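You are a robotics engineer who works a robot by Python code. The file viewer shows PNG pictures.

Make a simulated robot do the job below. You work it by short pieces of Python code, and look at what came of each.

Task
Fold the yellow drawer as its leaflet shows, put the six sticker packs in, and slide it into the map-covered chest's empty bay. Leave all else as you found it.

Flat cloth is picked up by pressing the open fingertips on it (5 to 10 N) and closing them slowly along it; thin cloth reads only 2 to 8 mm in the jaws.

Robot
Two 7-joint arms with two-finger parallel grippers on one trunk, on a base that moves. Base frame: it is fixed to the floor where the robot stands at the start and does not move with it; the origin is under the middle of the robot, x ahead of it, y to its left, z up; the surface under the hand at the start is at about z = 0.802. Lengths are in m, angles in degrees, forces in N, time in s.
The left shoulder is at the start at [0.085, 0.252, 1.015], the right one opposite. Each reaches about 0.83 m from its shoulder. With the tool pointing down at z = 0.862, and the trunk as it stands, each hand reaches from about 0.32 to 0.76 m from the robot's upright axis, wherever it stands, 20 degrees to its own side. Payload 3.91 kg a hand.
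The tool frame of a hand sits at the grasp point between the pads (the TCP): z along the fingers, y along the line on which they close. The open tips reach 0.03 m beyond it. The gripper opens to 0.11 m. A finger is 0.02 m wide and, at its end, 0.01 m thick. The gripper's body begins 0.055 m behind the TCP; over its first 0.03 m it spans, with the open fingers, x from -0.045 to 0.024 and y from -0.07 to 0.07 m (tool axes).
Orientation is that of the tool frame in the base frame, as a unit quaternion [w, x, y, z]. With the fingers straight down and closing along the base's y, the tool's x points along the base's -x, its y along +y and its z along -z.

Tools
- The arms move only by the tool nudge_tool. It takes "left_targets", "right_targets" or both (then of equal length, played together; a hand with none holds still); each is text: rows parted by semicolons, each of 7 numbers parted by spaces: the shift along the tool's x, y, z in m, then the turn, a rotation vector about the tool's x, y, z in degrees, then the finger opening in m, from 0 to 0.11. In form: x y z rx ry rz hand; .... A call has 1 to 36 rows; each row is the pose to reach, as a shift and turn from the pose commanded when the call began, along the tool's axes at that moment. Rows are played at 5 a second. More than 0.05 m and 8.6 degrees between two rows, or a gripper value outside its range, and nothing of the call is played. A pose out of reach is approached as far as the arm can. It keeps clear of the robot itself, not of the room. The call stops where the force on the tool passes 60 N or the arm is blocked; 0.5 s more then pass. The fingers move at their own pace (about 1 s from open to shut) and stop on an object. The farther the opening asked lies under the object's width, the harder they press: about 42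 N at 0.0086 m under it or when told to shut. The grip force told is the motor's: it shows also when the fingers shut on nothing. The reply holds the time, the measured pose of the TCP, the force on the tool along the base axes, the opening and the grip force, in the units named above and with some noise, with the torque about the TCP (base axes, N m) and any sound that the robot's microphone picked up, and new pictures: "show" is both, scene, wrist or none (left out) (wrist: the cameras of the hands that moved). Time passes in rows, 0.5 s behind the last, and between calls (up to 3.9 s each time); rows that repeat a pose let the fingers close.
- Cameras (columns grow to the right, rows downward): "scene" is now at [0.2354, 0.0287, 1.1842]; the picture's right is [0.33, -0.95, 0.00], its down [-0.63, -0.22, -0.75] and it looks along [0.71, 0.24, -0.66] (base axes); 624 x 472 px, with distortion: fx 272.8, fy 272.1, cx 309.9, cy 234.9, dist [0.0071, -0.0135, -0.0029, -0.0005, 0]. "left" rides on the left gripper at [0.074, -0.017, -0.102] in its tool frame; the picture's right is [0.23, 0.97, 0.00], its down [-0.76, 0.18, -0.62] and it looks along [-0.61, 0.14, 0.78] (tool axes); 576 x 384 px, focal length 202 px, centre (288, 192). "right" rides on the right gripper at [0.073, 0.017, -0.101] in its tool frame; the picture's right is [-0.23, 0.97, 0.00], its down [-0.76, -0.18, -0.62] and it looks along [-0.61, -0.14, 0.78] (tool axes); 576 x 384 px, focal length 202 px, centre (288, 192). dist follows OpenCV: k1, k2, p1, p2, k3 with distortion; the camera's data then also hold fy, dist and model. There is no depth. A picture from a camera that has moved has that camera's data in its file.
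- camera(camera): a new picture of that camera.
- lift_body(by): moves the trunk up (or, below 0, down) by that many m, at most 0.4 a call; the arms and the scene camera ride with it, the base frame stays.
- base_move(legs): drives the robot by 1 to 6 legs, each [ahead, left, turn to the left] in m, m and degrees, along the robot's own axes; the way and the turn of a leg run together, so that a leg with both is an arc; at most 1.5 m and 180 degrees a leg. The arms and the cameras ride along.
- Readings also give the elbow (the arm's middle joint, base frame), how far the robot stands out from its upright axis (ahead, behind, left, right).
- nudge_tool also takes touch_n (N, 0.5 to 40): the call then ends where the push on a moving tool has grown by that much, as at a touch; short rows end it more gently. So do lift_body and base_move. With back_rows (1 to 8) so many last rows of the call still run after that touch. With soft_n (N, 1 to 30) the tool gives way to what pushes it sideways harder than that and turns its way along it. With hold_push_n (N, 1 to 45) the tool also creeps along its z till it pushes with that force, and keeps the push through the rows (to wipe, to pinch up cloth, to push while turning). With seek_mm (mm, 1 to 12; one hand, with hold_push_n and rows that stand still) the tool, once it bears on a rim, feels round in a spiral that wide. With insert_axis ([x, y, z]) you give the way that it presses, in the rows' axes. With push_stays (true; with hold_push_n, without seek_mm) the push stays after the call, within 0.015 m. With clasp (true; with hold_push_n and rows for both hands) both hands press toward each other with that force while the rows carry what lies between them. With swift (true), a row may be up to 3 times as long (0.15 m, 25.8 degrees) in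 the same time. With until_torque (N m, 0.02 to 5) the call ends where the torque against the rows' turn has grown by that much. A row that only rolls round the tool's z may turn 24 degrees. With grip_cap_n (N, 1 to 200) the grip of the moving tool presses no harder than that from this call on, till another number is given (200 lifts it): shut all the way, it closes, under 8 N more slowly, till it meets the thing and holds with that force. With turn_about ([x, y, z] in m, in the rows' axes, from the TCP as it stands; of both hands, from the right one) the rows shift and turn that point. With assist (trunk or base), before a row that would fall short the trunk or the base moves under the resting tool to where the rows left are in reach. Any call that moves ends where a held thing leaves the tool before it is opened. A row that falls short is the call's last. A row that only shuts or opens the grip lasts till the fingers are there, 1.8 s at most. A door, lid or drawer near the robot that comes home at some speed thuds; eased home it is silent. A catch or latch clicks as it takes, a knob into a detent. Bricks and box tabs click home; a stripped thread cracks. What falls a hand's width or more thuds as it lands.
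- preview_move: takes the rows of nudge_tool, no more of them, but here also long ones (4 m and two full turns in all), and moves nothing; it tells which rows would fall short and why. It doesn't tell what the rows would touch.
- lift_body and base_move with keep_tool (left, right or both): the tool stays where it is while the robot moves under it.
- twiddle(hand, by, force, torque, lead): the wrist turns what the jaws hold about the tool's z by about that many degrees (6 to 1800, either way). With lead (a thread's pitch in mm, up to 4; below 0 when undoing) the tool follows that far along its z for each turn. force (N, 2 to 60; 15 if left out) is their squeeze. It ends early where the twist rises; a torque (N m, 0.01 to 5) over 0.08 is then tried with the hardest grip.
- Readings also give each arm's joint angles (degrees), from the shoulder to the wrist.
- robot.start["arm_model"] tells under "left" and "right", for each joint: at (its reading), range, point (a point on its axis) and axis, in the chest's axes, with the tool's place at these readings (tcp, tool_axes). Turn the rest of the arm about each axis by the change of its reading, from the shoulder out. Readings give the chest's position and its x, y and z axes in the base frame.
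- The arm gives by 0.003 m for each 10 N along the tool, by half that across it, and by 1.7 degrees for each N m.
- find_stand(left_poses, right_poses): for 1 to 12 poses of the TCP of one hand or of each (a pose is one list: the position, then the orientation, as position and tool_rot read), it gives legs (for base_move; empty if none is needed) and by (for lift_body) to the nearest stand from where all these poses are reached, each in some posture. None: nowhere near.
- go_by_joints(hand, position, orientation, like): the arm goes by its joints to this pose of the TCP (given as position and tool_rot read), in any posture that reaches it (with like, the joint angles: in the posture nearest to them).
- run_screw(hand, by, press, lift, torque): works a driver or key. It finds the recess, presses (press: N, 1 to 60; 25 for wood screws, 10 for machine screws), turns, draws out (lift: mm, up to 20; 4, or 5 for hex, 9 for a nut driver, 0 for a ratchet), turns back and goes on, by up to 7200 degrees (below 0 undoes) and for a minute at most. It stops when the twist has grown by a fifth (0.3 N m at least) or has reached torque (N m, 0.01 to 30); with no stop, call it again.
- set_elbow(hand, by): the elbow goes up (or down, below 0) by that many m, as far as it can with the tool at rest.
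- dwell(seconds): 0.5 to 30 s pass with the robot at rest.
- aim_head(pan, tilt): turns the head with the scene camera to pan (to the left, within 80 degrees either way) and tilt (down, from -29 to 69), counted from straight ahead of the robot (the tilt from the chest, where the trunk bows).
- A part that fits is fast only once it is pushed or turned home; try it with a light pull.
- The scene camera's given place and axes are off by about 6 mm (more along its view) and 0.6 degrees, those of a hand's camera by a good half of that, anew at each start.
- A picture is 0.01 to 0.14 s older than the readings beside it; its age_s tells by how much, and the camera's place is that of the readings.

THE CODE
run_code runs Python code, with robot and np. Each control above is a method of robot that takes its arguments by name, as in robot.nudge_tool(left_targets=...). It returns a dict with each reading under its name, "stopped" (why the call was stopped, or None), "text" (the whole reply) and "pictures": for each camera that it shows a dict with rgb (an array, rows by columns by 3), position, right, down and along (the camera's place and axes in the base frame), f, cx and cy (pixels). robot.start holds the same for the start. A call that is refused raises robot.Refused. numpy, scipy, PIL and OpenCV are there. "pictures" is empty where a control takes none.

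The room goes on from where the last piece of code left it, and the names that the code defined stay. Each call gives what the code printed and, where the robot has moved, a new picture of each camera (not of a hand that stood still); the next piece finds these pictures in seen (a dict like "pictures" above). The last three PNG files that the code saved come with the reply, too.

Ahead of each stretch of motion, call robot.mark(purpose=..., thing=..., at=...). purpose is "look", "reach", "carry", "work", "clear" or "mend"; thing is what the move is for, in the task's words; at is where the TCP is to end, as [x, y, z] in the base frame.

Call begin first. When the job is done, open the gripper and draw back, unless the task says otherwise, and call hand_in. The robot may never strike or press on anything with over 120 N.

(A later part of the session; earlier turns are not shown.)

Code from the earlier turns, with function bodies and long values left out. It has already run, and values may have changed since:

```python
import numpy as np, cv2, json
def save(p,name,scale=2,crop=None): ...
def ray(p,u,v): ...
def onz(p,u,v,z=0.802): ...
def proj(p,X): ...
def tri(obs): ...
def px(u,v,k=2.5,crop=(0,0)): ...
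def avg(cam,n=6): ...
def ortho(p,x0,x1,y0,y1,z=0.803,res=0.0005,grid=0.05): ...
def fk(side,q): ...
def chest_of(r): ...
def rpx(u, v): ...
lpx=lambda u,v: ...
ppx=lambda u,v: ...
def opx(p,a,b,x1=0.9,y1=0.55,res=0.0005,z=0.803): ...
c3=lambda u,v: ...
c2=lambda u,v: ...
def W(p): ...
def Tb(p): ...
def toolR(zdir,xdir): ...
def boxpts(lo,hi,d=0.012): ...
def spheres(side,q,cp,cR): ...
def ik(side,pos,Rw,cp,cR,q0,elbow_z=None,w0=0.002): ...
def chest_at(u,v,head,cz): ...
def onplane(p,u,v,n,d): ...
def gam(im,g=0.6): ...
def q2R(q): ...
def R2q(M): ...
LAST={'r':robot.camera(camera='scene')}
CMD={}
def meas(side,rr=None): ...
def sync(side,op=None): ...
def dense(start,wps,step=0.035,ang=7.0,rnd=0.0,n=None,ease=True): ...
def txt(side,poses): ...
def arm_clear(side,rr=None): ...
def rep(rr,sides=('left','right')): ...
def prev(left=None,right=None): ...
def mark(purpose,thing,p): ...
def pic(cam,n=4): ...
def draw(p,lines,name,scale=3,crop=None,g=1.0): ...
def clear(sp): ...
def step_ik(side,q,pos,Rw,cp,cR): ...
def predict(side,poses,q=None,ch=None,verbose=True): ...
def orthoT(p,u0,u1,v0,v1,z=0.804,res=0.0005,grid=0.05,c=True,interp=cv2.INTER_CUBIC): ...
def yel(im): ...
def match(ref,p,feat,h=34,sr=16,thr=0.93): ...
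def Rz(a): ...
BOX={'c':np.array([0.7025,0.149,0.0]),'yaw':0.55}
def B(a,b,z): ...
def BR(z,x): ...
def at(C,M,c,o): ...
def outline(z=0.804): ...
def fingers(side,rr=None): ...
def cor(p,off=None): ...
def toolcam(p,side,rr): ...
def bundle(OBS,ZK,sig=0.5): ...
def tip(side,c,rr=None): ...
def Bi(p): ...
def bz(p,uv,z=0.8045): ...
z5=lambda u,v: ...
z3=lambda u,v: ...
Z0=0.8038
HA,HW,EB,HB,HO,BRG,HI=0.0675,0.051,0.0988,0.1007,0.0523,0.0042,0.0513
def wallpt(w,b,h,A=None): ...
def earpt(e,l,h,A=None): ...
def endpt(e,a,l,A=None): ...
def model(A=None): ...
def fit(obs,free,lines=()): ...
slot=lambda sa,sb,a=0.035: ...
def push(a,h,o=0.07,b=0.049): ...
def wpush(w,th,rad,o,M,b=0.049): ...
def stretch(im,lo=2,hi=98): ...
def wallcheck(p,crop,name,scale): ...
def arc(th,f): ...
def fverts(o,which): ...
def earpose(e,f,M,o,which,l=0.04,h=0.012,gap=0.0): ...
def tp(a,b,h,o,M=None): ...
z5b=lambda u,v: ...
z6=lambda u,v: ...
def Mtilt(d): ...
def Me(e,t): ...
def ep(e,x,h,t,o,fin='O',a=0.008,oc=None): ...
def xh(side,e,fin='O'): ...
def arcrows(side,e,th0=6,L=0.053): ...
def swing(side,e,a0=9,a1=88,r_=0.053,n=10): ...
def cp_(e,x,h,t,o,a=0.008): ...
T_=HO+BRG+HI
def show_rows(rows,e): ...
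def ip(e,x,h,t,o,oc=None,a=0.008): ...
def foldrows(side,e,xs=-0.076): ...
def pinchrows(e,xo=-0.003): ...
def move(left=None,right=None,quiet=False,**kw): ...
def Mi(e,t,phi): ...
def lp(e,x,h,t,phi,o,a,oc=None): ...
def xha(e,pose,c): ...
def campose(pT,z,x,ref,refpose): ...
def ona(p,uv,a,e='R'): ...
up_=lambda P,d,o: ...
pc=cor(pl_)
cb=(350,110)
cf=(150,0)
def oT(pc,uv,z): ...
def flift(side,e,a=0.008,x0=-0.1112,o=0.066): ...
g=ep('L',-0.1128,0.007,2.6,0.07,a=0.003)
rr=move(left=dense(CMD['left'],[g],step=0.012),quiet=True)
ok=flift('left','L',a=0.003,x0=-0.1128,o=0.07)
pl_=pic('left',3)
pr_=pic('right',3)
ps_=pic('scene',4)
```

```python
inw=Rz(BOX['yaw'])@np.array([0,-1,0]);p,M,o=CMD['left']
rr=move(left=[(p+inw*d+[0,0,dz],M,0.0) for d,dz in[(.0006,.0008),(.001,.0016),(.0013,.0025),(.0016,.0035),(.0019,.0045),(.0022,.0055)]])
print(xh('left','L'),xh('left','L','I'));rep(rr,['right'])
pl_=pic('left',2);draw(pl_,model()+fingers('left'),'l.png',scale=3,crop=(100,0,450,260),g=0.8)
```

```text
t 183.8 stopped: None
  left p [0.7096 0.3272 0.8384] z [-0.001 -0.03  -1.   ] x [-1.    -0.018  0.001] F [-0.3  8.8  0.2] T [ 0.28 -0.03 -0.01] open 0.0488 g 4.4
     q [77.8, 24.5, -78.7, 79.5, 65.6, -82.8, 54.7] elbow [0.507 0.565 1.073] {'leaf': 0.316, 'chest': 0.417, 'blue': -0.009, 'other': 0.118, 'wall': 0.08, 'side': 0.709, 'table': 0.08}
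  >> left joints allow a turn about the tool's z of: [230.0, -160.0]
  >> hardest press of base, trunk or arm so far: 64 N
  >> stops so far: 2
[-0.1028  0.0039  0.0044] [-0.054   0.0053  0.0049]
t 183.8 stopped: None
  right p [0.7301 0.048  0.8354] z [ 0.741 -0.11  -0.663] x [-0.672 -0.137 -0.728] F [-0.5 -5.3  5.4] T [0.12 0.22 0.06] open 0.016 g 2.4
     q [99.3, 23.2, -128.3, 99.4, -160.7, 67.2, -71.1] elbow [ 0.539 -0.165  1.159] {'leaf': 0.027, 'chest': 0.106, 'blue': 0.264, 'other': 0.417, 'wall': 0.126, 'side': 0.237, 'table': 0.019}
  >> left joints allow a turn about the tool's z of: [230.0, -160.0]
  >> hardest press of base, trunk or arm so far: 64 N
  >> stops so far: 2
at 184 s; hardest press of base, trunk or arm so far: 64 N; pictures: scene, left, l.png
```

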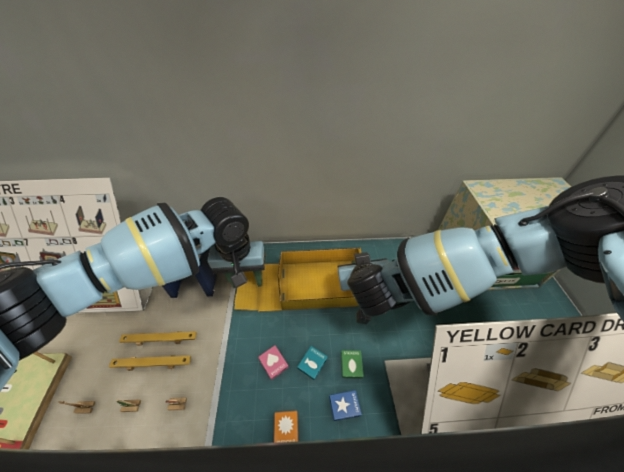

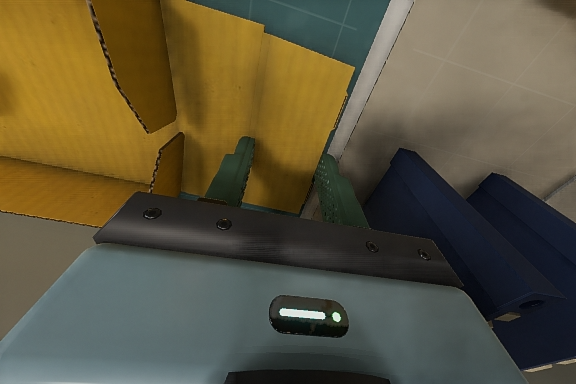

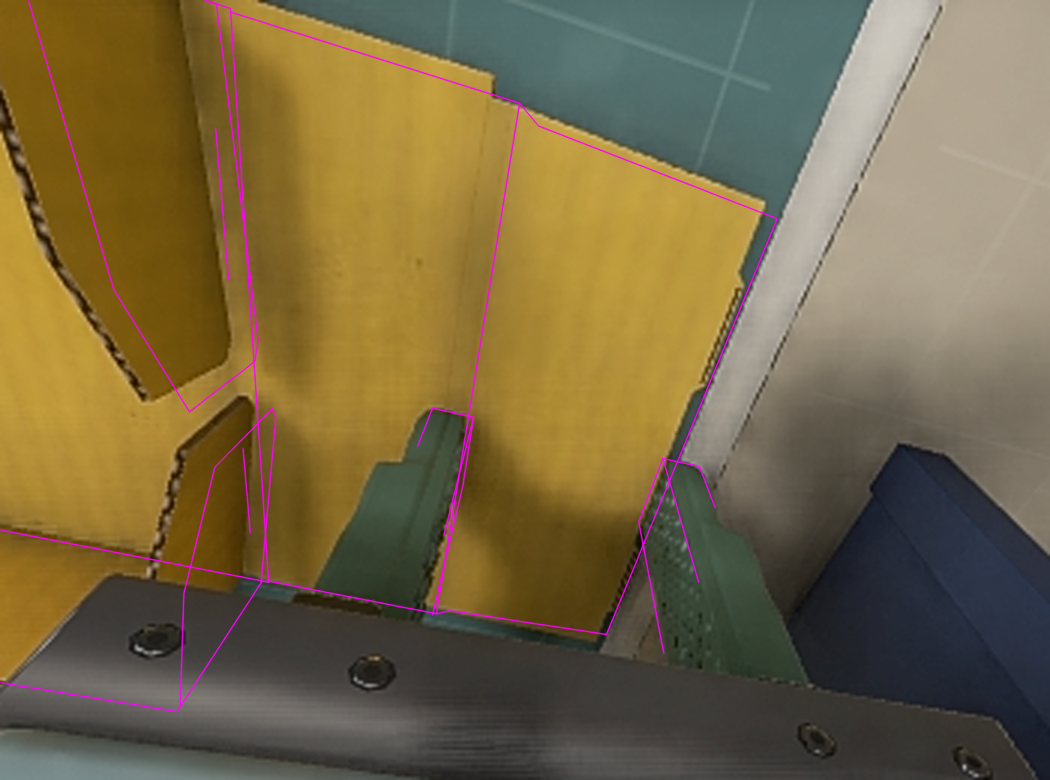

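```python
rows=arcrows('left','L')
rr=move(left=rows);print(xh('left','L'),xh('left','L','I'))
pl0_=pic('left',1);draw(pl0_,fingers('left'),'l0.png',scale=2,g=0.8)
rr=move(left=[CMD['left']],grip_cap_n=200);print(xh('left','L'),xh('left','L','I'));rep(rr,['right'])
pl_=pic('left',4);draw(pl_,[],'l.png',scale=4,crop=(150,0,400,210),g=0.8)
ps_=pic('scene',4);draw(ps_,[],'s.png',scale=5,crop=(200,200,420,340),g=0.7)
```

```text
t 188.9 stopped: None
  left p [0.7083 0.3023 0.8694] z [ 0.004 -0.042 -0.999] x [-1.    -0.008 -0.004] F [-0.4  0.   0.3] T [-0.   -0.01 -0.01] open 0.0262 g 0.0
     q [80.0, 22.4, -77.3, 81.3, 66.7, -86.0, 57.1] elbow [0.515 0.548 1.084] {'leaf': 0.286, 'chest': 0.392, 'blue': 0.025, 'other': 0.132, 'wall': 0.081, 'side': 0.684, 'table': 0.111}
  >> left joints allow a turn about the tool's z of: [230.0, -120.0]
  >> hardest press of base, trunk or arm so far: 64 N
  >> stops so far: 2
[-0.0662  0.0351  0.0033] [-0.04    0.0362  0.0033]
t 190.0 stopped: None
  left p [0.7084 0.3019 0.8695] z [-0.002 -0.048 -0.999] x [-1.    -0.008  0.002] F [-0.8 -0.6  0.5] T [ 0.02 -0.01  0.02] open 0.0 g 32.4
     q [79.9, 22.4, -77.0, 81.1, 67.1, -86.0, 56.8] elbow [0.515 0.548 1.084] {'leaf': 0.287, 'chest': 0.393, 'blue': 0.025, 'other': 0.132, 'wall': 0.081, 'side': 0.684, 'table': 0.111}
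  >> left_mean force: [-0.23, 0.08, -0.12]
  >> right_mean force: [0.05, -2.73, 5.52]
  >> left joints allow a turn about the tool's z of: [230.0, -120.0]
  >> hardest press of base, trunk or arm so far: 64 N
  >> stops so far: 2
[-0.0525  0.0357  0.0032] [-0.0525  0.0357  0.0032]
t 190.0 stopped: None
  right p [0.7295 0.0493 0.8353] z [ 0.739 -0.11  -0.664] x [-0.673 -0.137 -0.727] F [-0.  -3.1  5.6] T [0.03 0.26 0.05] open 0.016 g 1.1
     q [99.3, 23.1, -128.2, 99.4, -160.6, 67.3, -71.2] elbow [ 0.538 -0.161  1.159] {'leaf': 0.027, 'chest': 0.106, 'blue': 0.263, 'other': 0.417, 'wall': 0.126, 'side': 0.237, 'table': 0.02}
  >> left_mean force: [-0.23, 0.08, -0.12]
  >> right_mean force: [0.05, -2.73, 5.52]
  >> left joints allow a turn about the tool's z of: [230.0, -120.0]
  >> hardest press of base, trunk or arm so far: 64 N
  >> stops so far: 2
at 190 s; hardest press of base, trunk or arm so far: 64 N; pictures: scene, left, l0.png, l.png, s.png
```

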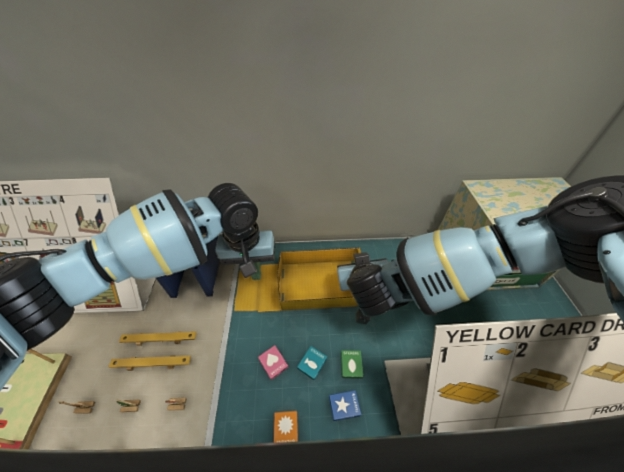

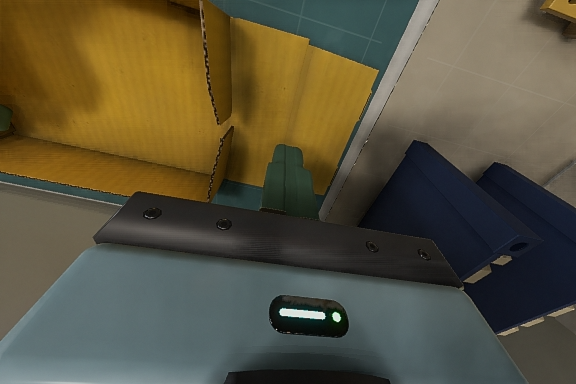

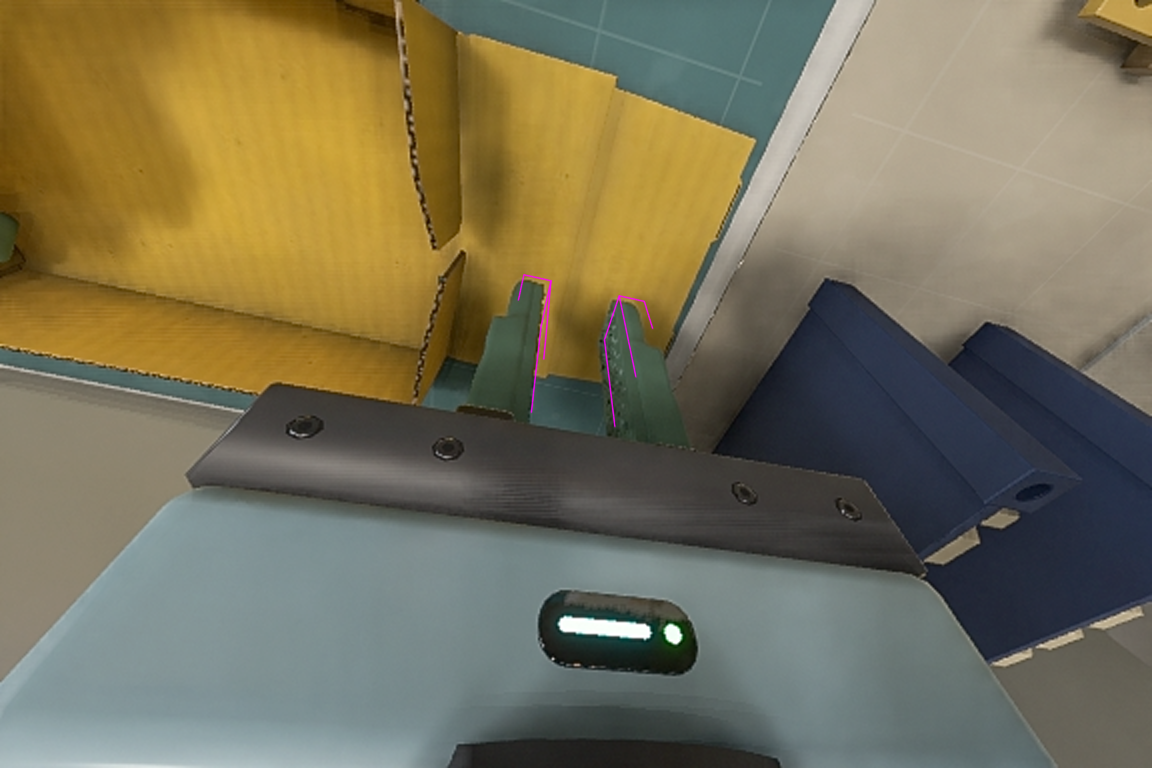

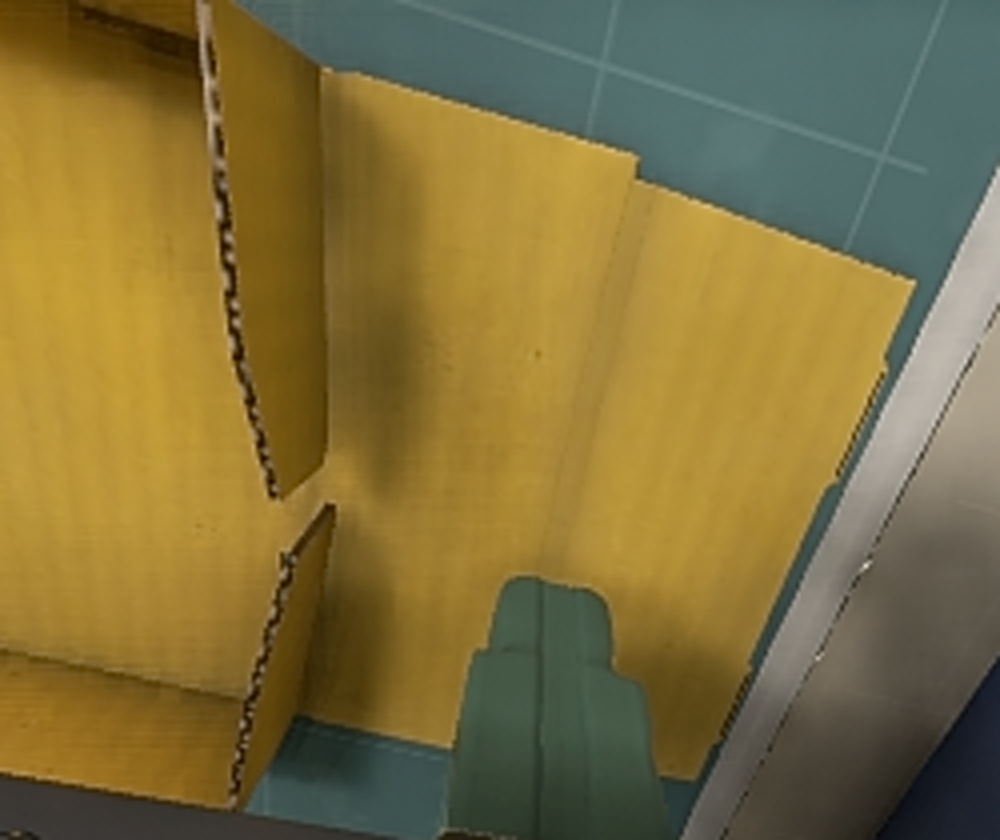

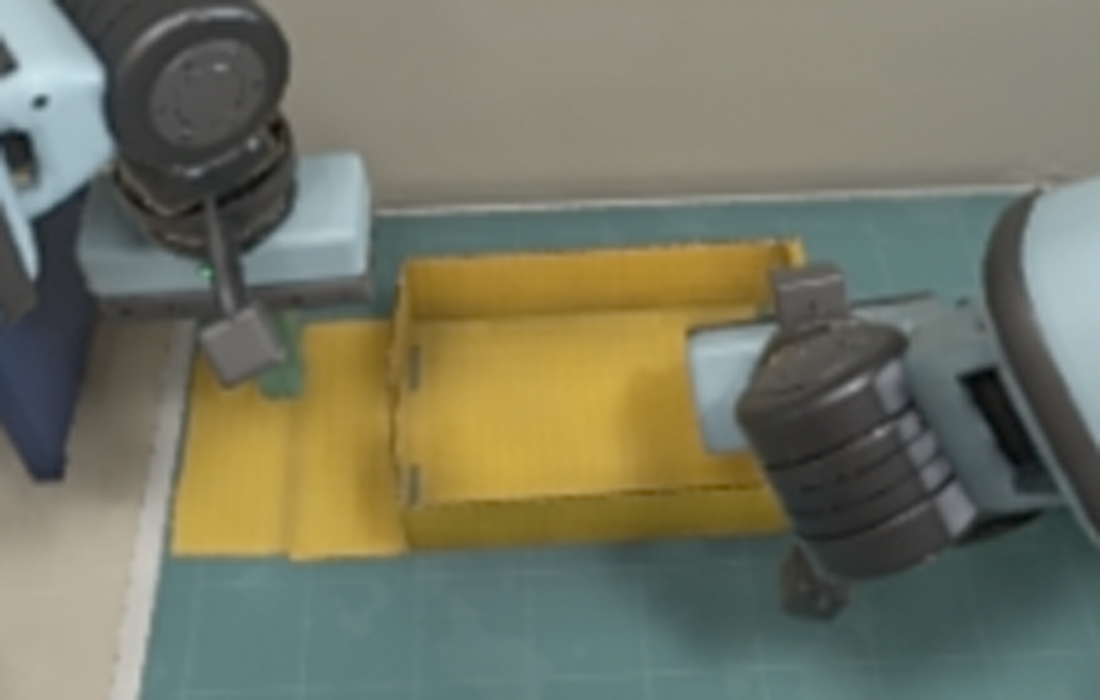

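```python
pc=cor(pl_)
pts={}
for nm,uv in[('tip near',(917,282)),('tip1',(884,358)),('tip2',(827,492)),('tip3',(752,657)),('tip far',(697,781)),('outer n',(638,156)),('root',(322,69)),('root f',(300,714))]:
    q=oT(pc,px(*uv,4,cf),0.8045);pts[nm]=q;print(nm,q,Bi(q).round(4))
obs=[(pl_,px(917,282,4,cf),lambda:endpt('L',-.0615,T_)),(pl_,px(638,156,4,cf),lambda:endpt('L',-.067,HO)),(pl_,px(697,781,4,cf),lambda:endpt('L',.0615,T_)),(pl_,px(322,69,4,cf),lambda:endpt('L',-.067,0)),(pl_,px(300,714,4,cf),lambda:endpt('L',.067,0))]
fit(obs,['u','v','yaw'])
for k_ in pts: print(k_,Bi(pts[k_]).round(4))
pm=meas('right');print('R edge',xha('R',pm,(0.024,0,-0.055)),'I tip',xha('R',pm,(0.01,0.008,0.03)),'O at top',xha('R',pm,(0.0,-0.008,-0.03)))
print(CMD['right'][0],pm[0])
```

```text
tip near [0.6403 0.3507 0.8045] [-0.0644  0.204   0.8045]
tip1 [0.6535 0.3511 0.8045] [-0.0513  0.2043  0.8045]
tip2 [0.6803 0.3521 0.8045] [-0.0244  0.2051  0.8045]
tip3 [0.7224 0.3526 0.8045] [0.0176 0.2052 0.8045]
tip far [0.763  0.3534 0.8045] [0.0582 0.2057 0.8045]
outer n [0.6352 0.295  0.8045] [-0.07    0.1483  0.8045]
root [0.637  0.2405 0.8045] [-0.0686  0.0938  0.8045]
root f [0.7704 0.2445 0.8045] [0.0648 0.0967 0.8045]
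{'u': 705.8, 'v': 142.7, 'yaw': 1.2} res [-1.1 -1.1 -1.2  0.3 -0.9 -0.6  2.5  0.2  0.5 -0.1]
tip near [-0.061   0.2093  0.8045]
tip1 [-0.0479  0.2095  0.8045]
tip2 [-0.0211  0.2099  0.8045]
tip3 [0.021  0.2095 0.8045]
tip far [0.0616 0.2095 0.8045]
outer n [-0.0674  0.1538  0.8045]
root [-0.0667  0.0993  0.8045]
root f [0.0667 0.1004 0.8045]
R edge [ 0.0108  0.0506 -0.0351] I tip [0.0097 0.0029 0.0371] O at top [ 0.0027  0.0528 -0.0005]
[0.7291 0.0482 0.826 ] [0.7295 0.0493 0.8353]
at 190 s; hardest press of base, trunk or arm so far: 64 N; pictures: none, as the robot has not moved
```

```python
def op_(e,xtop,h,t,phi,o,a):
    "outer pad's plane passes x=xtop at the wall's top; inner pad's lowest tip corner at h,a"
    sb=1 if e=='L' else -1;tt=np.radians(t)
    return lp(e,xtop+o/np.cos(tt)+(0.053-h)*np.tan(tt),h,t,phi,o,a)
pm=meas('right');print(op_('R',0.0027,0.003,-9,48,0.016,0.037)[0],pm[0],CMD['right'][0])
wR=[op_('R',0.0015,0.006,-10,48.5,0.018,0.037),op_('R',0.001,0.009,-8,34,0.032,0.024),op_('R',0.001,0.009,-5,16,0.054,0.004),op_('R',0.001,0.0045,-3,0,0.07,-0.012)]
rowsR=dense(CMD['right'],wR,step=0.012,ang=5.5)
g=ep('L',-0.1128,0.007,2.6,0.07,a=0.0)
sync('left',0.0)
rowsL=dense(CMD['left'],[ep('L',-0.108,0.026,2.6,0.062,a=0.0),g],step=0.01,ang=5,rnd=0.005,n=len(rowsR))
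print(len(rowsR));show_rows(rowsL,'L');predict('right',rowsR);predict('left',rowsL);prev(left=rowsL,right=rowsR)
```

```text
[0.7292 0.0498 0.8352] [0.7295 0.0493 0.8353] [0.7291 0.0482 0.826 ]
12
O -0.0614 0.0349 | I -0.0560 0.0351 | o 0.0054 tilt 2.7
O -0.0704 0.0332 | I -0.0541 0.0339 | o 0.0163 tilt 2.7
O -0.0793 0.0314 | I -0.0522 0.0327 | o 0.0271 tilt 2.7
O -0.0882 0.0297 | I -0.0502 0.0315 | o 0.0380 tilt 2.7
O -0.0968 0.0278 | I -0.0480 0.0300 | o 0.0489 tilt 2.6
O -0.1048 0.0253 | I -0.0451 0.0281 | o 0.0597 tilt 2.6
O -0.1081 0.0224 | I -0.0448 0.0252 | o 0.0633 tilt 2.6
O -0.1096 0.0188 | I -0.0447 0.0217 | o 0.0650 tilt 2.6
O -0.1108 0.0149 | I -0.0442 0.0179 | o 0.0667 tilt 2.6
O -0.1118 0.0110 | I -0.0435 0.0141 | o 0.0683 tilt 2.6
O -0.1125 0.0082 | I -0.0431 0.0113 | o 0.0695 tilt 2.6
O -0.1128 0.0070 | I -0.0429 0.0102 | o 0.0700 tilt 2.6
pred right [ 102.   19. -117.   79.  -91.   64. -119.] elbow [ 0.549 -0.134  1.179] err 0.0 {'leaf': 0.026, 'chest': 0.106, 'blue': 0.24, 'other': 0.393, 'wall': 0.084, 'side': 0.236, 'table': 0.012}
pred left [ 77.  25. -78.  82.  65. -83.  56.] elbow [0.505 0.566 1.071] err 0.0 {'leaf': 0.288, 'chest': 0.394, 'blue': -0.004, 'other': 0.116, 'wall': 0.082, 'side': 0.686, 'table': 0.084}
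every row is in reach
at 190 s; hardest press of base, trunk or arm so far: 64 N; pictures: scene
```

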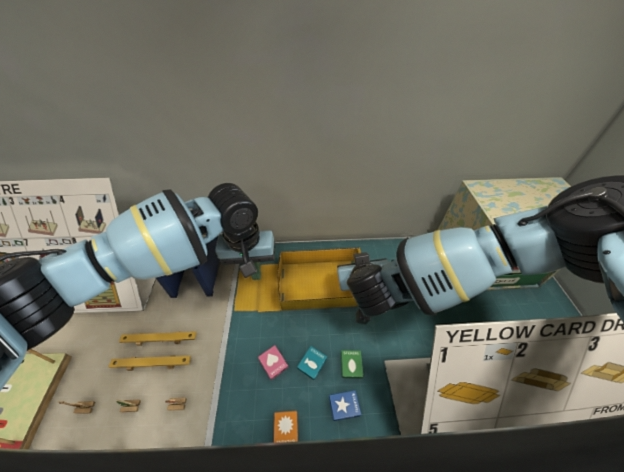

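```python
pm=meas('right');CMD['right']=(pm[0]+[0,0.0015,-0.0025],pm[1],0.016)
rowsR=dense(CMD['right'],wR,step=0.012,ang=5.5)
rowsL=dense(CMD['left'],[ep('L',-0.108,0.026,2.6,0.062,a=0.0),g],step=0.01,ang=5,rnd=0.005,n=len(rowsR))
mark('mend','yellow drawer: hold its floor, left end flap again',g[0])
rr=move(left=rowsL,right=rowsR);print(xh('right','R'),xh('right','R','I'),xh('left','L'))
sync('right',0.07);sync('left',0.07)
rr=move(right=[CMD['right']]*3,hold_push_n=20,push_stays=True);print(xh('right','R'),xh('right','R','I'))
pr_=pic('right',4);draw(pr_,[],'r.png',scale=3,crop=(130,0,480,260),g=0.7)
pl_=pic('left',3);draw(pl_,model()+fingers('left'),'l.png',scale=3,crop=(100,0,450,260),g=0.8)
```

```text
t 193.8 stopped: None
  left p [0.7021 0.3199 0.8438] z [ 0.001 -0.044 -0.999] x [-1.    -0.022  0.   ] F [-1.1 -0.4 -0.1] T [ 0.03 -0.01  0.02] open 0.0694 g 0.1
     q [77.1, 24.9, -77.4, 82.0, 65.1, -83.6, 56.5] elbow [0.504 0.566 1.071] {'leaf': 0.306, 'chest': 0.412, 'blue': -0.003, 'other': 0.115, 'wall': 0.087, 'side': 0.704, 'table': 0.085}
  right p [0.7056 0.077  0.8421] z [ 0.006 -0.05  -0.999] x [-1.    -0.018 -0.006] F [-0.7 -0.1  0.3] T [-0.   -0.01  0.01] open 0.0704 g 0.0
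     q [101.8, 19.3, -116.6, 79.9, -91.5, 63.9, -118.8] elbow [ 0.551 -0.138  1.18 ] {'leaf': 0.062, 'chest': 0.109, 'blue': 0.241, 'other': 0.394, 'wall': 0.085, 'side': 0.261, 'table': 0.083}
  >> left joints allow a turn about the tool's z of: [230.0, -160.0]
  >> right joints allow a turn about the tool's z of: [290.0, -50.0]
  >> hardest press of base, trunk or arm so far: 64 N
  >> stops so far: 2
[-0.0017  0.0101 -0.0015] [ 0.0686  0.0066 -0.0013] [-0.1099  0.0085  0.    ]
(synced right, off 0.0072, F 20.8)
t 194.9 stopped: None
  right p [0.7056 0.0754 0.8351] z [ 0.005 -0.032 -0.999] x [-1.    -0.024 -0.004] F [-3.6 -3.2 20.2] T [0.64 0.16 0.1 ] open 0.0691 g 0.0
     q [100.6, 19.4, -116.3, 78.7, -91.5, 62.7, -120.0] elbow [ 0.546 -0.138  1.169] {'leaf': 0.057, 'chest': 0.106, 'blue': 0.241, 'other': 0.394, 'wall': 0.083, 'side': 0.262, 'table': 0.077}
  >> left_mean force: [-0.01, 0.1, -0.03]
  >> right_mean force: [-1.57, -2.34, 9.74]
  >> right_still pressing with: 20
  >> right joints allow a turn about the tool's z of: [290.0, -50.0]
  >> hardest press of base, trunk or arm so far: 64 N
  >> stops so far: 2
[-0.0021  0.0024 -0.0014] [ 0.067   0.0002 -0.0016]
at 195 s; hardest press of base, trunk or arm so far: 64 N; pictures: scene, right, left, r.png, l.png
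```

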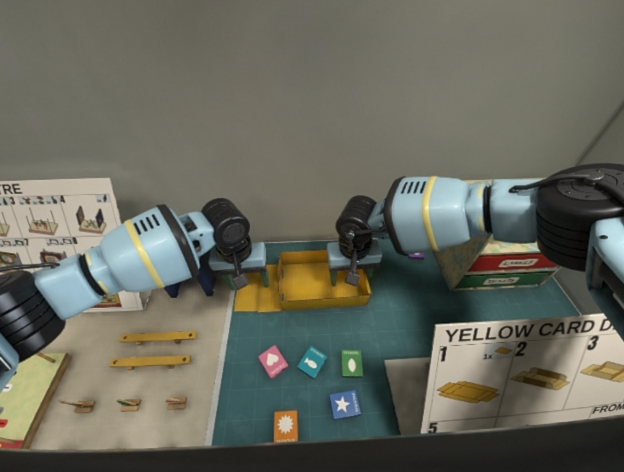

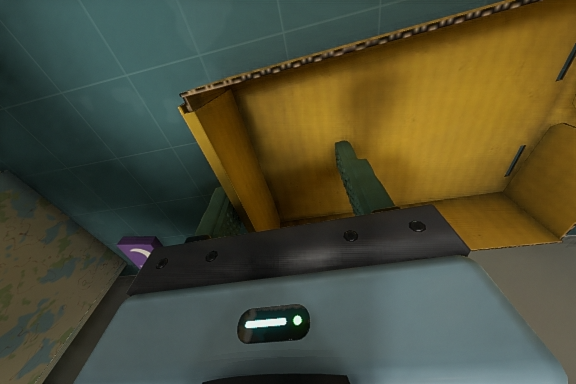

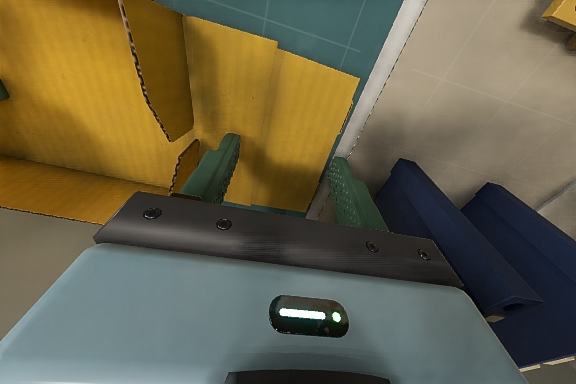

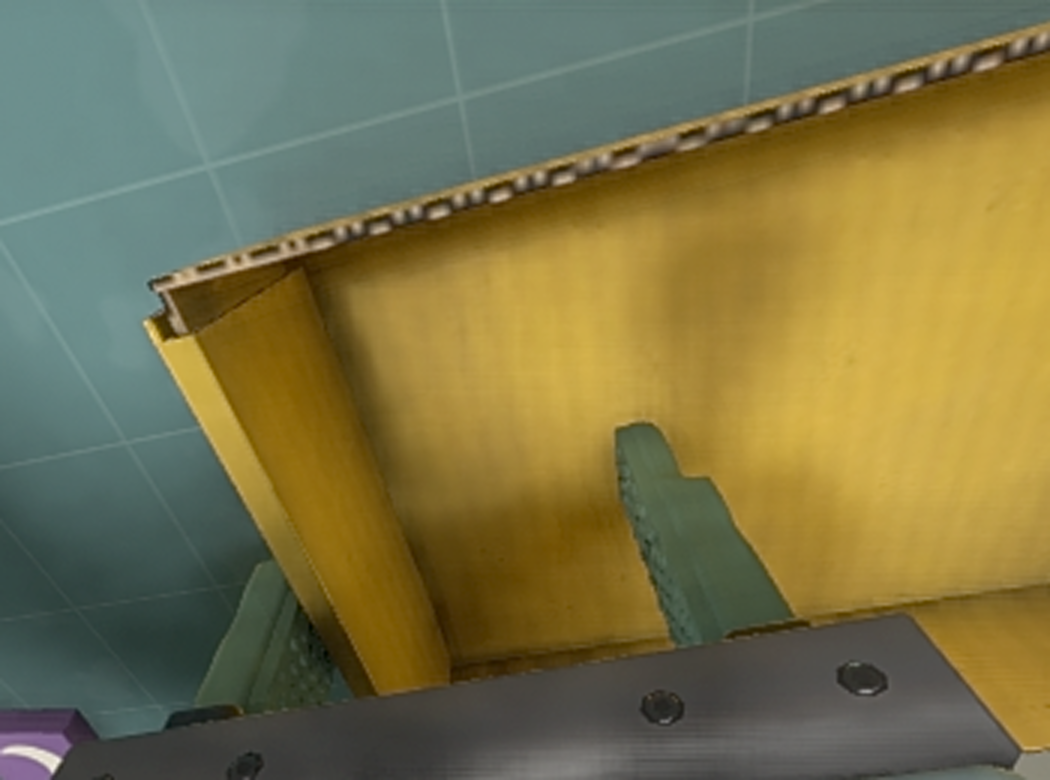

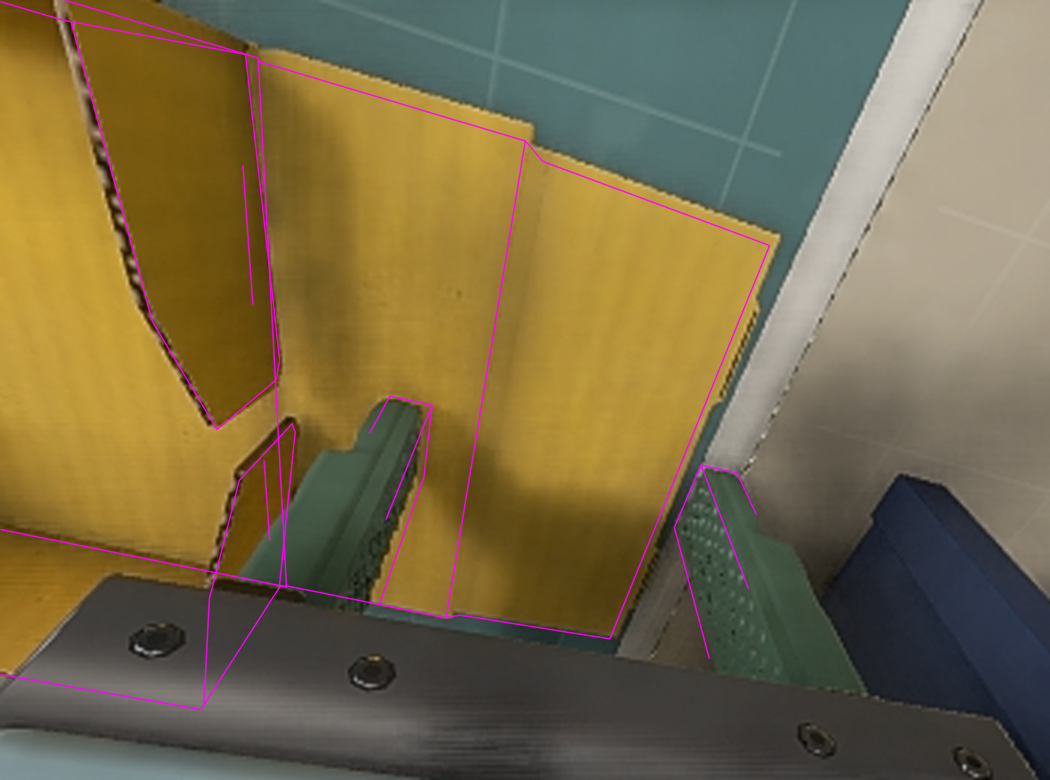

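```python
pc=cor(pl_);c3=(100,0)
for nm,uv in[('tip near',(781,236)),('tip1',(757,299)),('tip2',(712,408)),('tip3',(664,535)),('tip far',(619,640)),('outer n',(534,124))]:
    print(nm,Bi(oT(pc,px(*uv,3,c3),0.8045)).round(4))
print(xh('left','L'),meas('left')[0],CMD['left'][0],Tb(pl_['position']),meas('left')[0]+meas('left')[1]@[0.074,-0.017,-0.102])
```

```text
tip near [-0.0638  0.21    0.8045]
tip1 [-0.0508  0.2104  0.8045]
tip2 [-0.024   0.2105  0.8045]
tip3 [0.0161 0.2119 0.8045]
tip far [0.0607 0.2116 0.8045]
outer n [-0.0701  0.1543  0.8045]
[-0.1108  0.0073 -0.0013] [0.7008 0.3207 0.8426] [0.7021 0.3199 0.8438] [0.627  0.3062 0.9457] [0.6271 0.3066 0.9453]
at 195 s; hardest press of base, trunk or arm so far: 64 N; pictures: none, as the robot has not moved
```

```python
sync('left',0.07)
ok=flift('left','L',a=-0.002,x0=-0.114,o=0.07);print(ok)
pl0_=pic('left',1)
if ok:
    rows=arcrows('left','L')
    rr=move(left=rows[:4],quiet=True);F=Tb(rr['left_contact_force']);print('mid',F,rr['left_opening'],rr['left_grasp_force'],xh('left','L'))
    pl1_=pic('left',1)
    if F[1]>1.0:
        rr=move(left=rows[4:]);F=Tb(rr['left_contact_force']);print(xh('left','L'),xh('left','L','I'))
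    draw(pl1_,[],'l1.png',scale=3,crop=(100,0,450,260),g=0.8)
draw(pl0_,[],'l0.png',scale=3,crop=(100,0,450,260),g=0.8)
rep(LAST['r'],['right'])
```

```text
(synced left, off 0.0041, F 1.7)
touch stopped in row 8 (left hand): the force on the tool changed by as much as was asked; the commanded pose now lies on the row's line, as far along as the tool got [-0.1141 -0.0019 -0.0014] [-0.0448  0.0012 -0.0012]
edge [-0.4995  6.2602  2.4   ] 0.0539 5.1 [-0.1101 -0.002  -0.0016] [-0.0562 -0.0002 -0.0013]
t 199.9 stopped: None
  left p [0.7005 0.3266 0.8366] z [ 0.005 -0.028 -1.   ] x [-1.    -0.03  -0.004] F [ 1.1 10.2  0.5] T [ 0.31 -0.   -0.1 ] open 0.0542 g 4.6
     q [76.5, 25.0, -77.7, 81.7, 64.0, -83.6, 56.7] elbow [0.505 0.566 1.07 ] {'leaf': 0.308, 'chest': 0.415, 'blue': -0.007, 'other': 0.115, 'wall': 0.09, 'side': 0.707, 'table': 0.08}
  >> right_still pressing with: 20
  >> left joints allow a turn about the tool's z of: [230.0, -160.0]
  >> hardest press of base, trunk or arm so far: 64 N
  >> stops so far: 2
[-0.1095  0.002  -0.0015]
True
mid [ 1.1652 10.7412  1.4   ] 0.054 5.1 [-0.1079  0.0114 -0.0016]
t 202.8 stopped: None
  left p [0.699  0.2982 0.8692] z [ 0.003 -0.044 -0.999] x [-1.    -0.026 -0.002] F [ 0.5  0.1 -0.5] T [-0.   -0.05 -0.03] open 0.0416 g 0.0
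     q [78.6, 22.4, -76.1, 82.8, 65.5, -86.8, 58.8] elbow [0.513 0.553 1.074] {'leaf': 0.279, 'chest': 0.389, 'blue': 0.028, 'other': 0.129, 'wall': 0.089, 'side': 0.681, 'table': 0.111}
  >> right_still pressing with: 20
  >> left joints allow a turn about the tool's z of: [230.0, -150.0]
  >> hardest press of base, trunk or arm so far: 64 N
  >> stops so far: 2
[-0.0744  0.0345 -0.0036] [-0.0328  0.0363 -0.0034]
t 202.8 stopped: None
  right p [0.7058 0.0754 0.835 ] z [ 0.005 -0.028 -1.   ] x [-1.    -0.024 -0.005] F [-3.5 -5.5 20.9] T [0.69 0.21 0.15] open 0.0696 g 0.1
     q [100.5, 19.5, -116.2, 78.7, -91.5, 62.6, -120.3] elbow [ 0.549 -0.139  1.173] {'leaf': 0.057, 'chest': 0.104, 'blue': 0.243, 'other': 0.396, 'wall': 0.084, 'side': 0.26, 'table': 0.077}
  >> right_still pressing with: 20
  >> left joints allow a turn about the tool's z of: [230.0, -150.0]
  >> hardest press of base, trunk or arm so far: 64 N
  >> stops so far: 2
at 203 s; hardest press of base, trunk or arm so far: 64 N; pictures: scene, left, l1.png, l0.png
```

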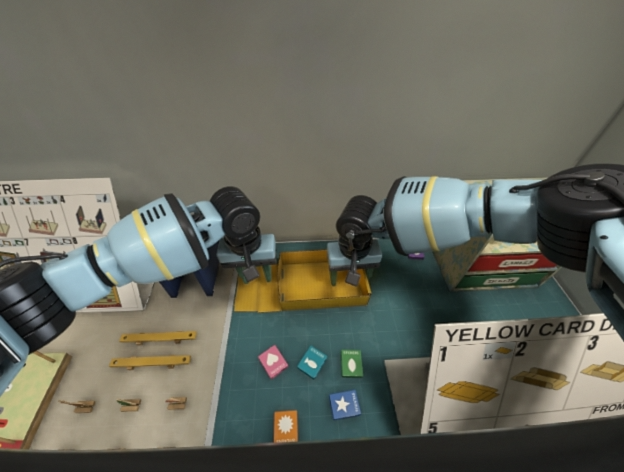

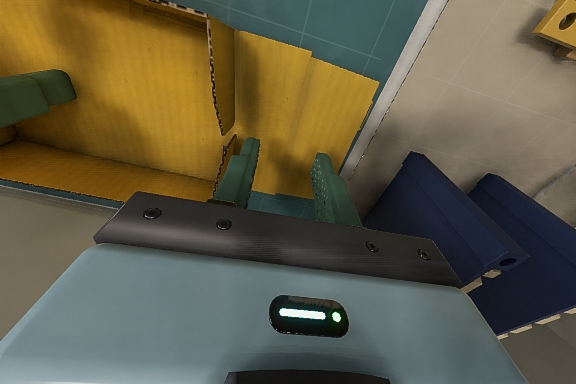

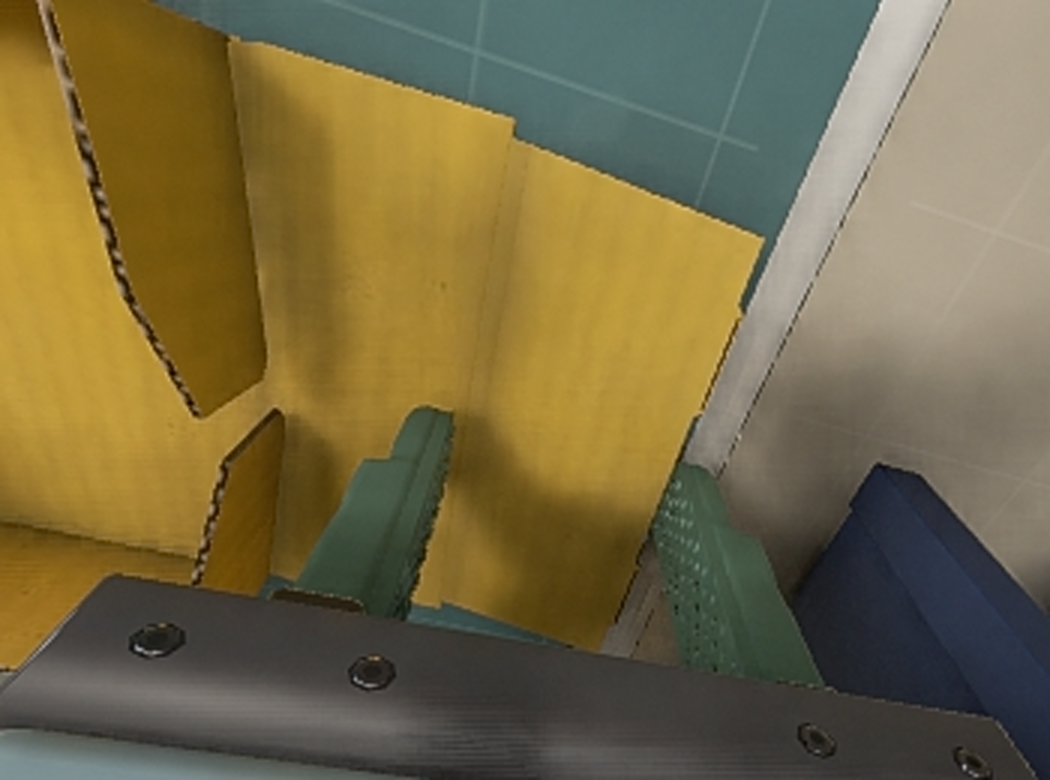

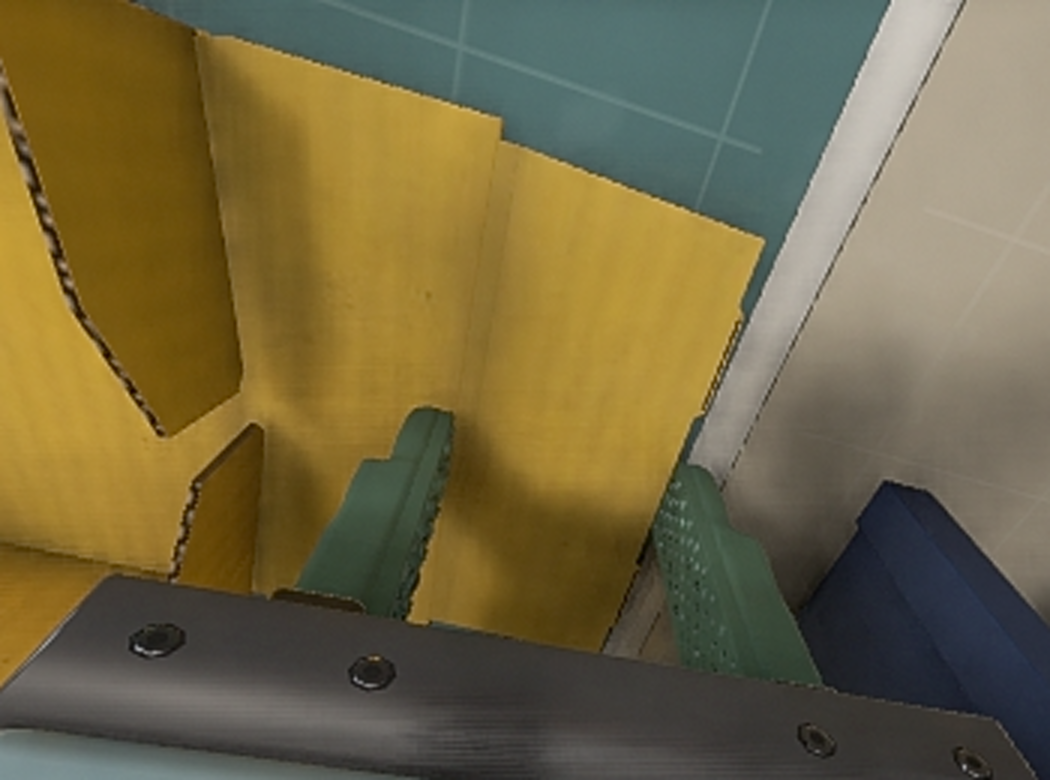

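```python
pr_=pic('right',4);draw(pr_,[],'r.png',scale=6,crop=(160,60,340,240),g=0.7)
pl_=pic('left',4);draw(pl_,model(),'l.png',scale=4,crop=(150,0,400,210),g=0.8)
```

```text
at 205 s; hardest press of base, trunk or arm so far: 64 N; pictures: r.png, l.png
```

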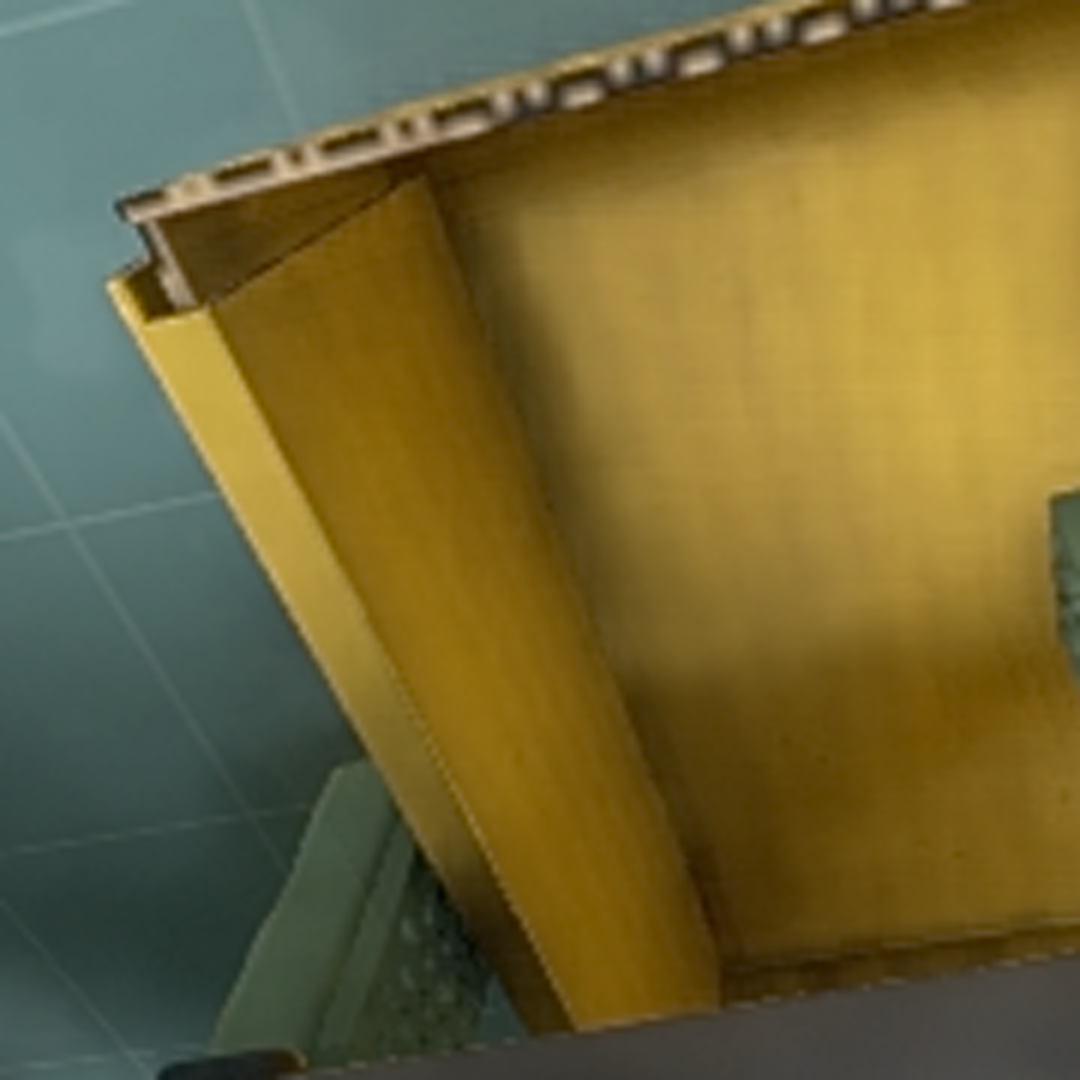

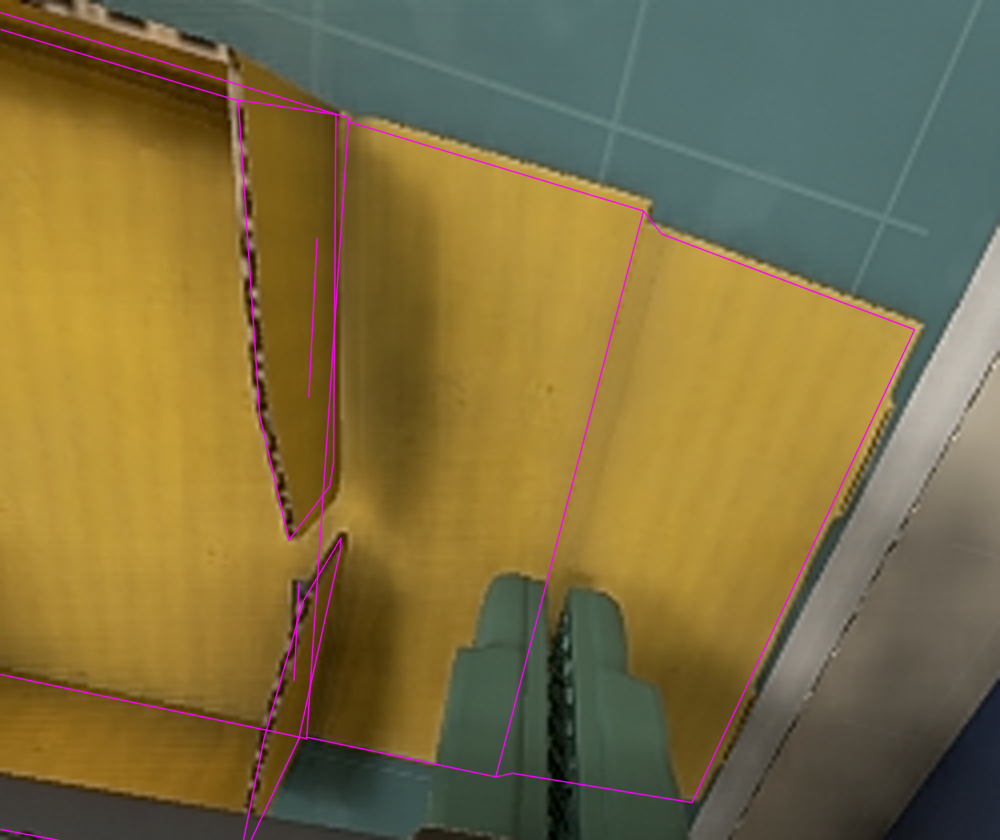

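```python
pc=cor(pr_);c6=(160,60)
for nm,uv,h in[('outer',(107,285),.0523),('outer',(530,1035),.0523),('inner',(210,303),.053),('inner',(580,1030),.053),('foot',(425,172),.00075),('foot',(718,940),.00075)]:
    q=Bi(oT(pc,px(*uv,6,c6),Z0+h));print(nm,'a %.4f x %.4f'%(q[0],HB+q[1]))
pm=meas('right');print('O pad at top',xha('R',pm,(0,-0.0348,-0.021)))
pc=cor(pl_)
for nm,uv in[('tip near',(923,325)),('tip1',(892,400)),('tip2',(833,525)),('tip3',(757,688)),('tip far',(700,803)),('outer n',(652,201))]:
    print(nm,Bi(oT(pc,px(*uv,4,cf),0.8045)).round(4))
```

```text
outer a -0.0682 x 0.0023
outer a 0.0151 x 0.0029
inner a -0.0656 x 0.0091
inner a 0.0145 x 0.0091
foot a -0.0622 x 0.0099
foot a 0.0566 x 0.0107
O pad at top [-0.0007  0.0532 -0.0014]
tip near [-0.0626  0.2095  0.8045]
tip1 [-0.0491  0.2104  0.8045]
tip2 [-0.0227  0.2105  0.8045]
tip3 [0.0208 0.2111 0.8045]
tip far [0.0606 0.2106 0.8045]
outer n [-0.0687  0.154   0.8045]
at 205 s; hardest press of base, trunk or arm so far: 64 N; pictures: none, as the robot has not moved
```

```python
pm=meas('right');CMD['right']=(pm[0]+[0,0.002,-0.007],Me('R',-3),0.07)
rowsR=[op_('R',0.0,0.002,-2.5,0,0.069,-0.011),op_('R',0.0,0.005,-2,0,0.062,-0.011)]+[ep('R',0.0,0.005,t,o,a=-0.001) for t,o in((-1.5,0.05),(-1,0.037),(-.5,0.025),(0,0.016),(0,0.0105))]+[cp_('R',0.0042,0.0045,0,0.002,a=-0.001)]*2
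CMD['left']=(CMD['left'][0],CMD['left'][1],0.004)
gL_=ep('L',-0.106,0.03,10,0.085,a=-0.001)
rowsL=dense(CMD['left'],[gL_],n=len(rowsR))
predict('left',rowsL);predict('right',rowsR)
mark('mend','yellow drawer: tip it to raise the left end flap',rowsR[-1][0])
rr=move(left=rowsL,right=rowsR,grip_cap_n=200);print(xh('right','R'),xh('right','R','I'),xh('left','L'),xh('left','L','I'))
pr_=pic('right',2);draw(pr_,[],'r.png',scale=3,crop=(130,0,480,260),g=0.7)
```

```text
pred left [ 76.  27. -73.  85.  69. -82.  55.] elbow [0.498 0.579 1.071] err 0.0001 {'leaf': 0.28, 'chest': 0.389, 'blue': 0.005, 'other': 0.109, 'wall': 0.088, 'side': 0.681, 'table': 0.106}
pred right [ 101.   24. -116.   81.  -91.   61. -124.] elbow [ 0.537 -0.165  1.176] err 0.0001 {'leaf': 0.058, 'chest': 0.078, 'blue': 0.243, 'other': 0.396, 'wall': 0.082, 'side': 0.233, 'table': 0.079}
t 207.8 stopped: None
  left p [0.7021 0.3138 0.8695] z [ 0.007 -0.172 -0.985] x [-1.    -0.024 -0.003] F [-0.1  0.1  0.2] T [-0.01 -0.03 -0.01] open 0.085 g 0.0
     q [75.9, 27.2, -72.4, 85.7, 68.3, -82.0, 55.3] elbow [0.501 0.579 1.066] {'leaf': 0.303, 'chest': 0.414, 'blue': 0.004, 'other': 0.106, 'wall': 0.088, 'side': 0.706, 'table': 0.104}
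  right p [0.7057 0.0444 0.8374] z [ 0.004 -0.    -1.   ] x [-1.    -0.018 -0.004] F [0.6 2.2 3. ] T [ 0.05  0.11 -0.09] open 0.0057 g 42.7
     q [100.9, 24.9, -115.9, 81.7, -91.4, 61.1, -122.9] elbow [ 0.54  -0.166  1.176] {'leaf': 0.057, 'chest': 0.076, 'blue': 0.276, 'other': 0.429, 'wall': 0.083, 'side': 0.231, 'table': 0.079}
  >> left joints allow a turn about the tool's z of: [230.0, -160.0]
  >> right joints allow a turn about the tool's z of: [290.0, -40.0]
  >> hardest press of base, trunk or arm so far: 64 N
  >> stops so far: 2
[-0.0004  0.0036 -0.0021] [ 0.0053  0.0036 -0.002 ] [-0.1072  0.0288 -0.0001] [-0.0235  0.0434  0.0002]
at 208 s; hardest press of base, trunk or arm so far: 64 N; pictures: scene, right, left, r.png
```

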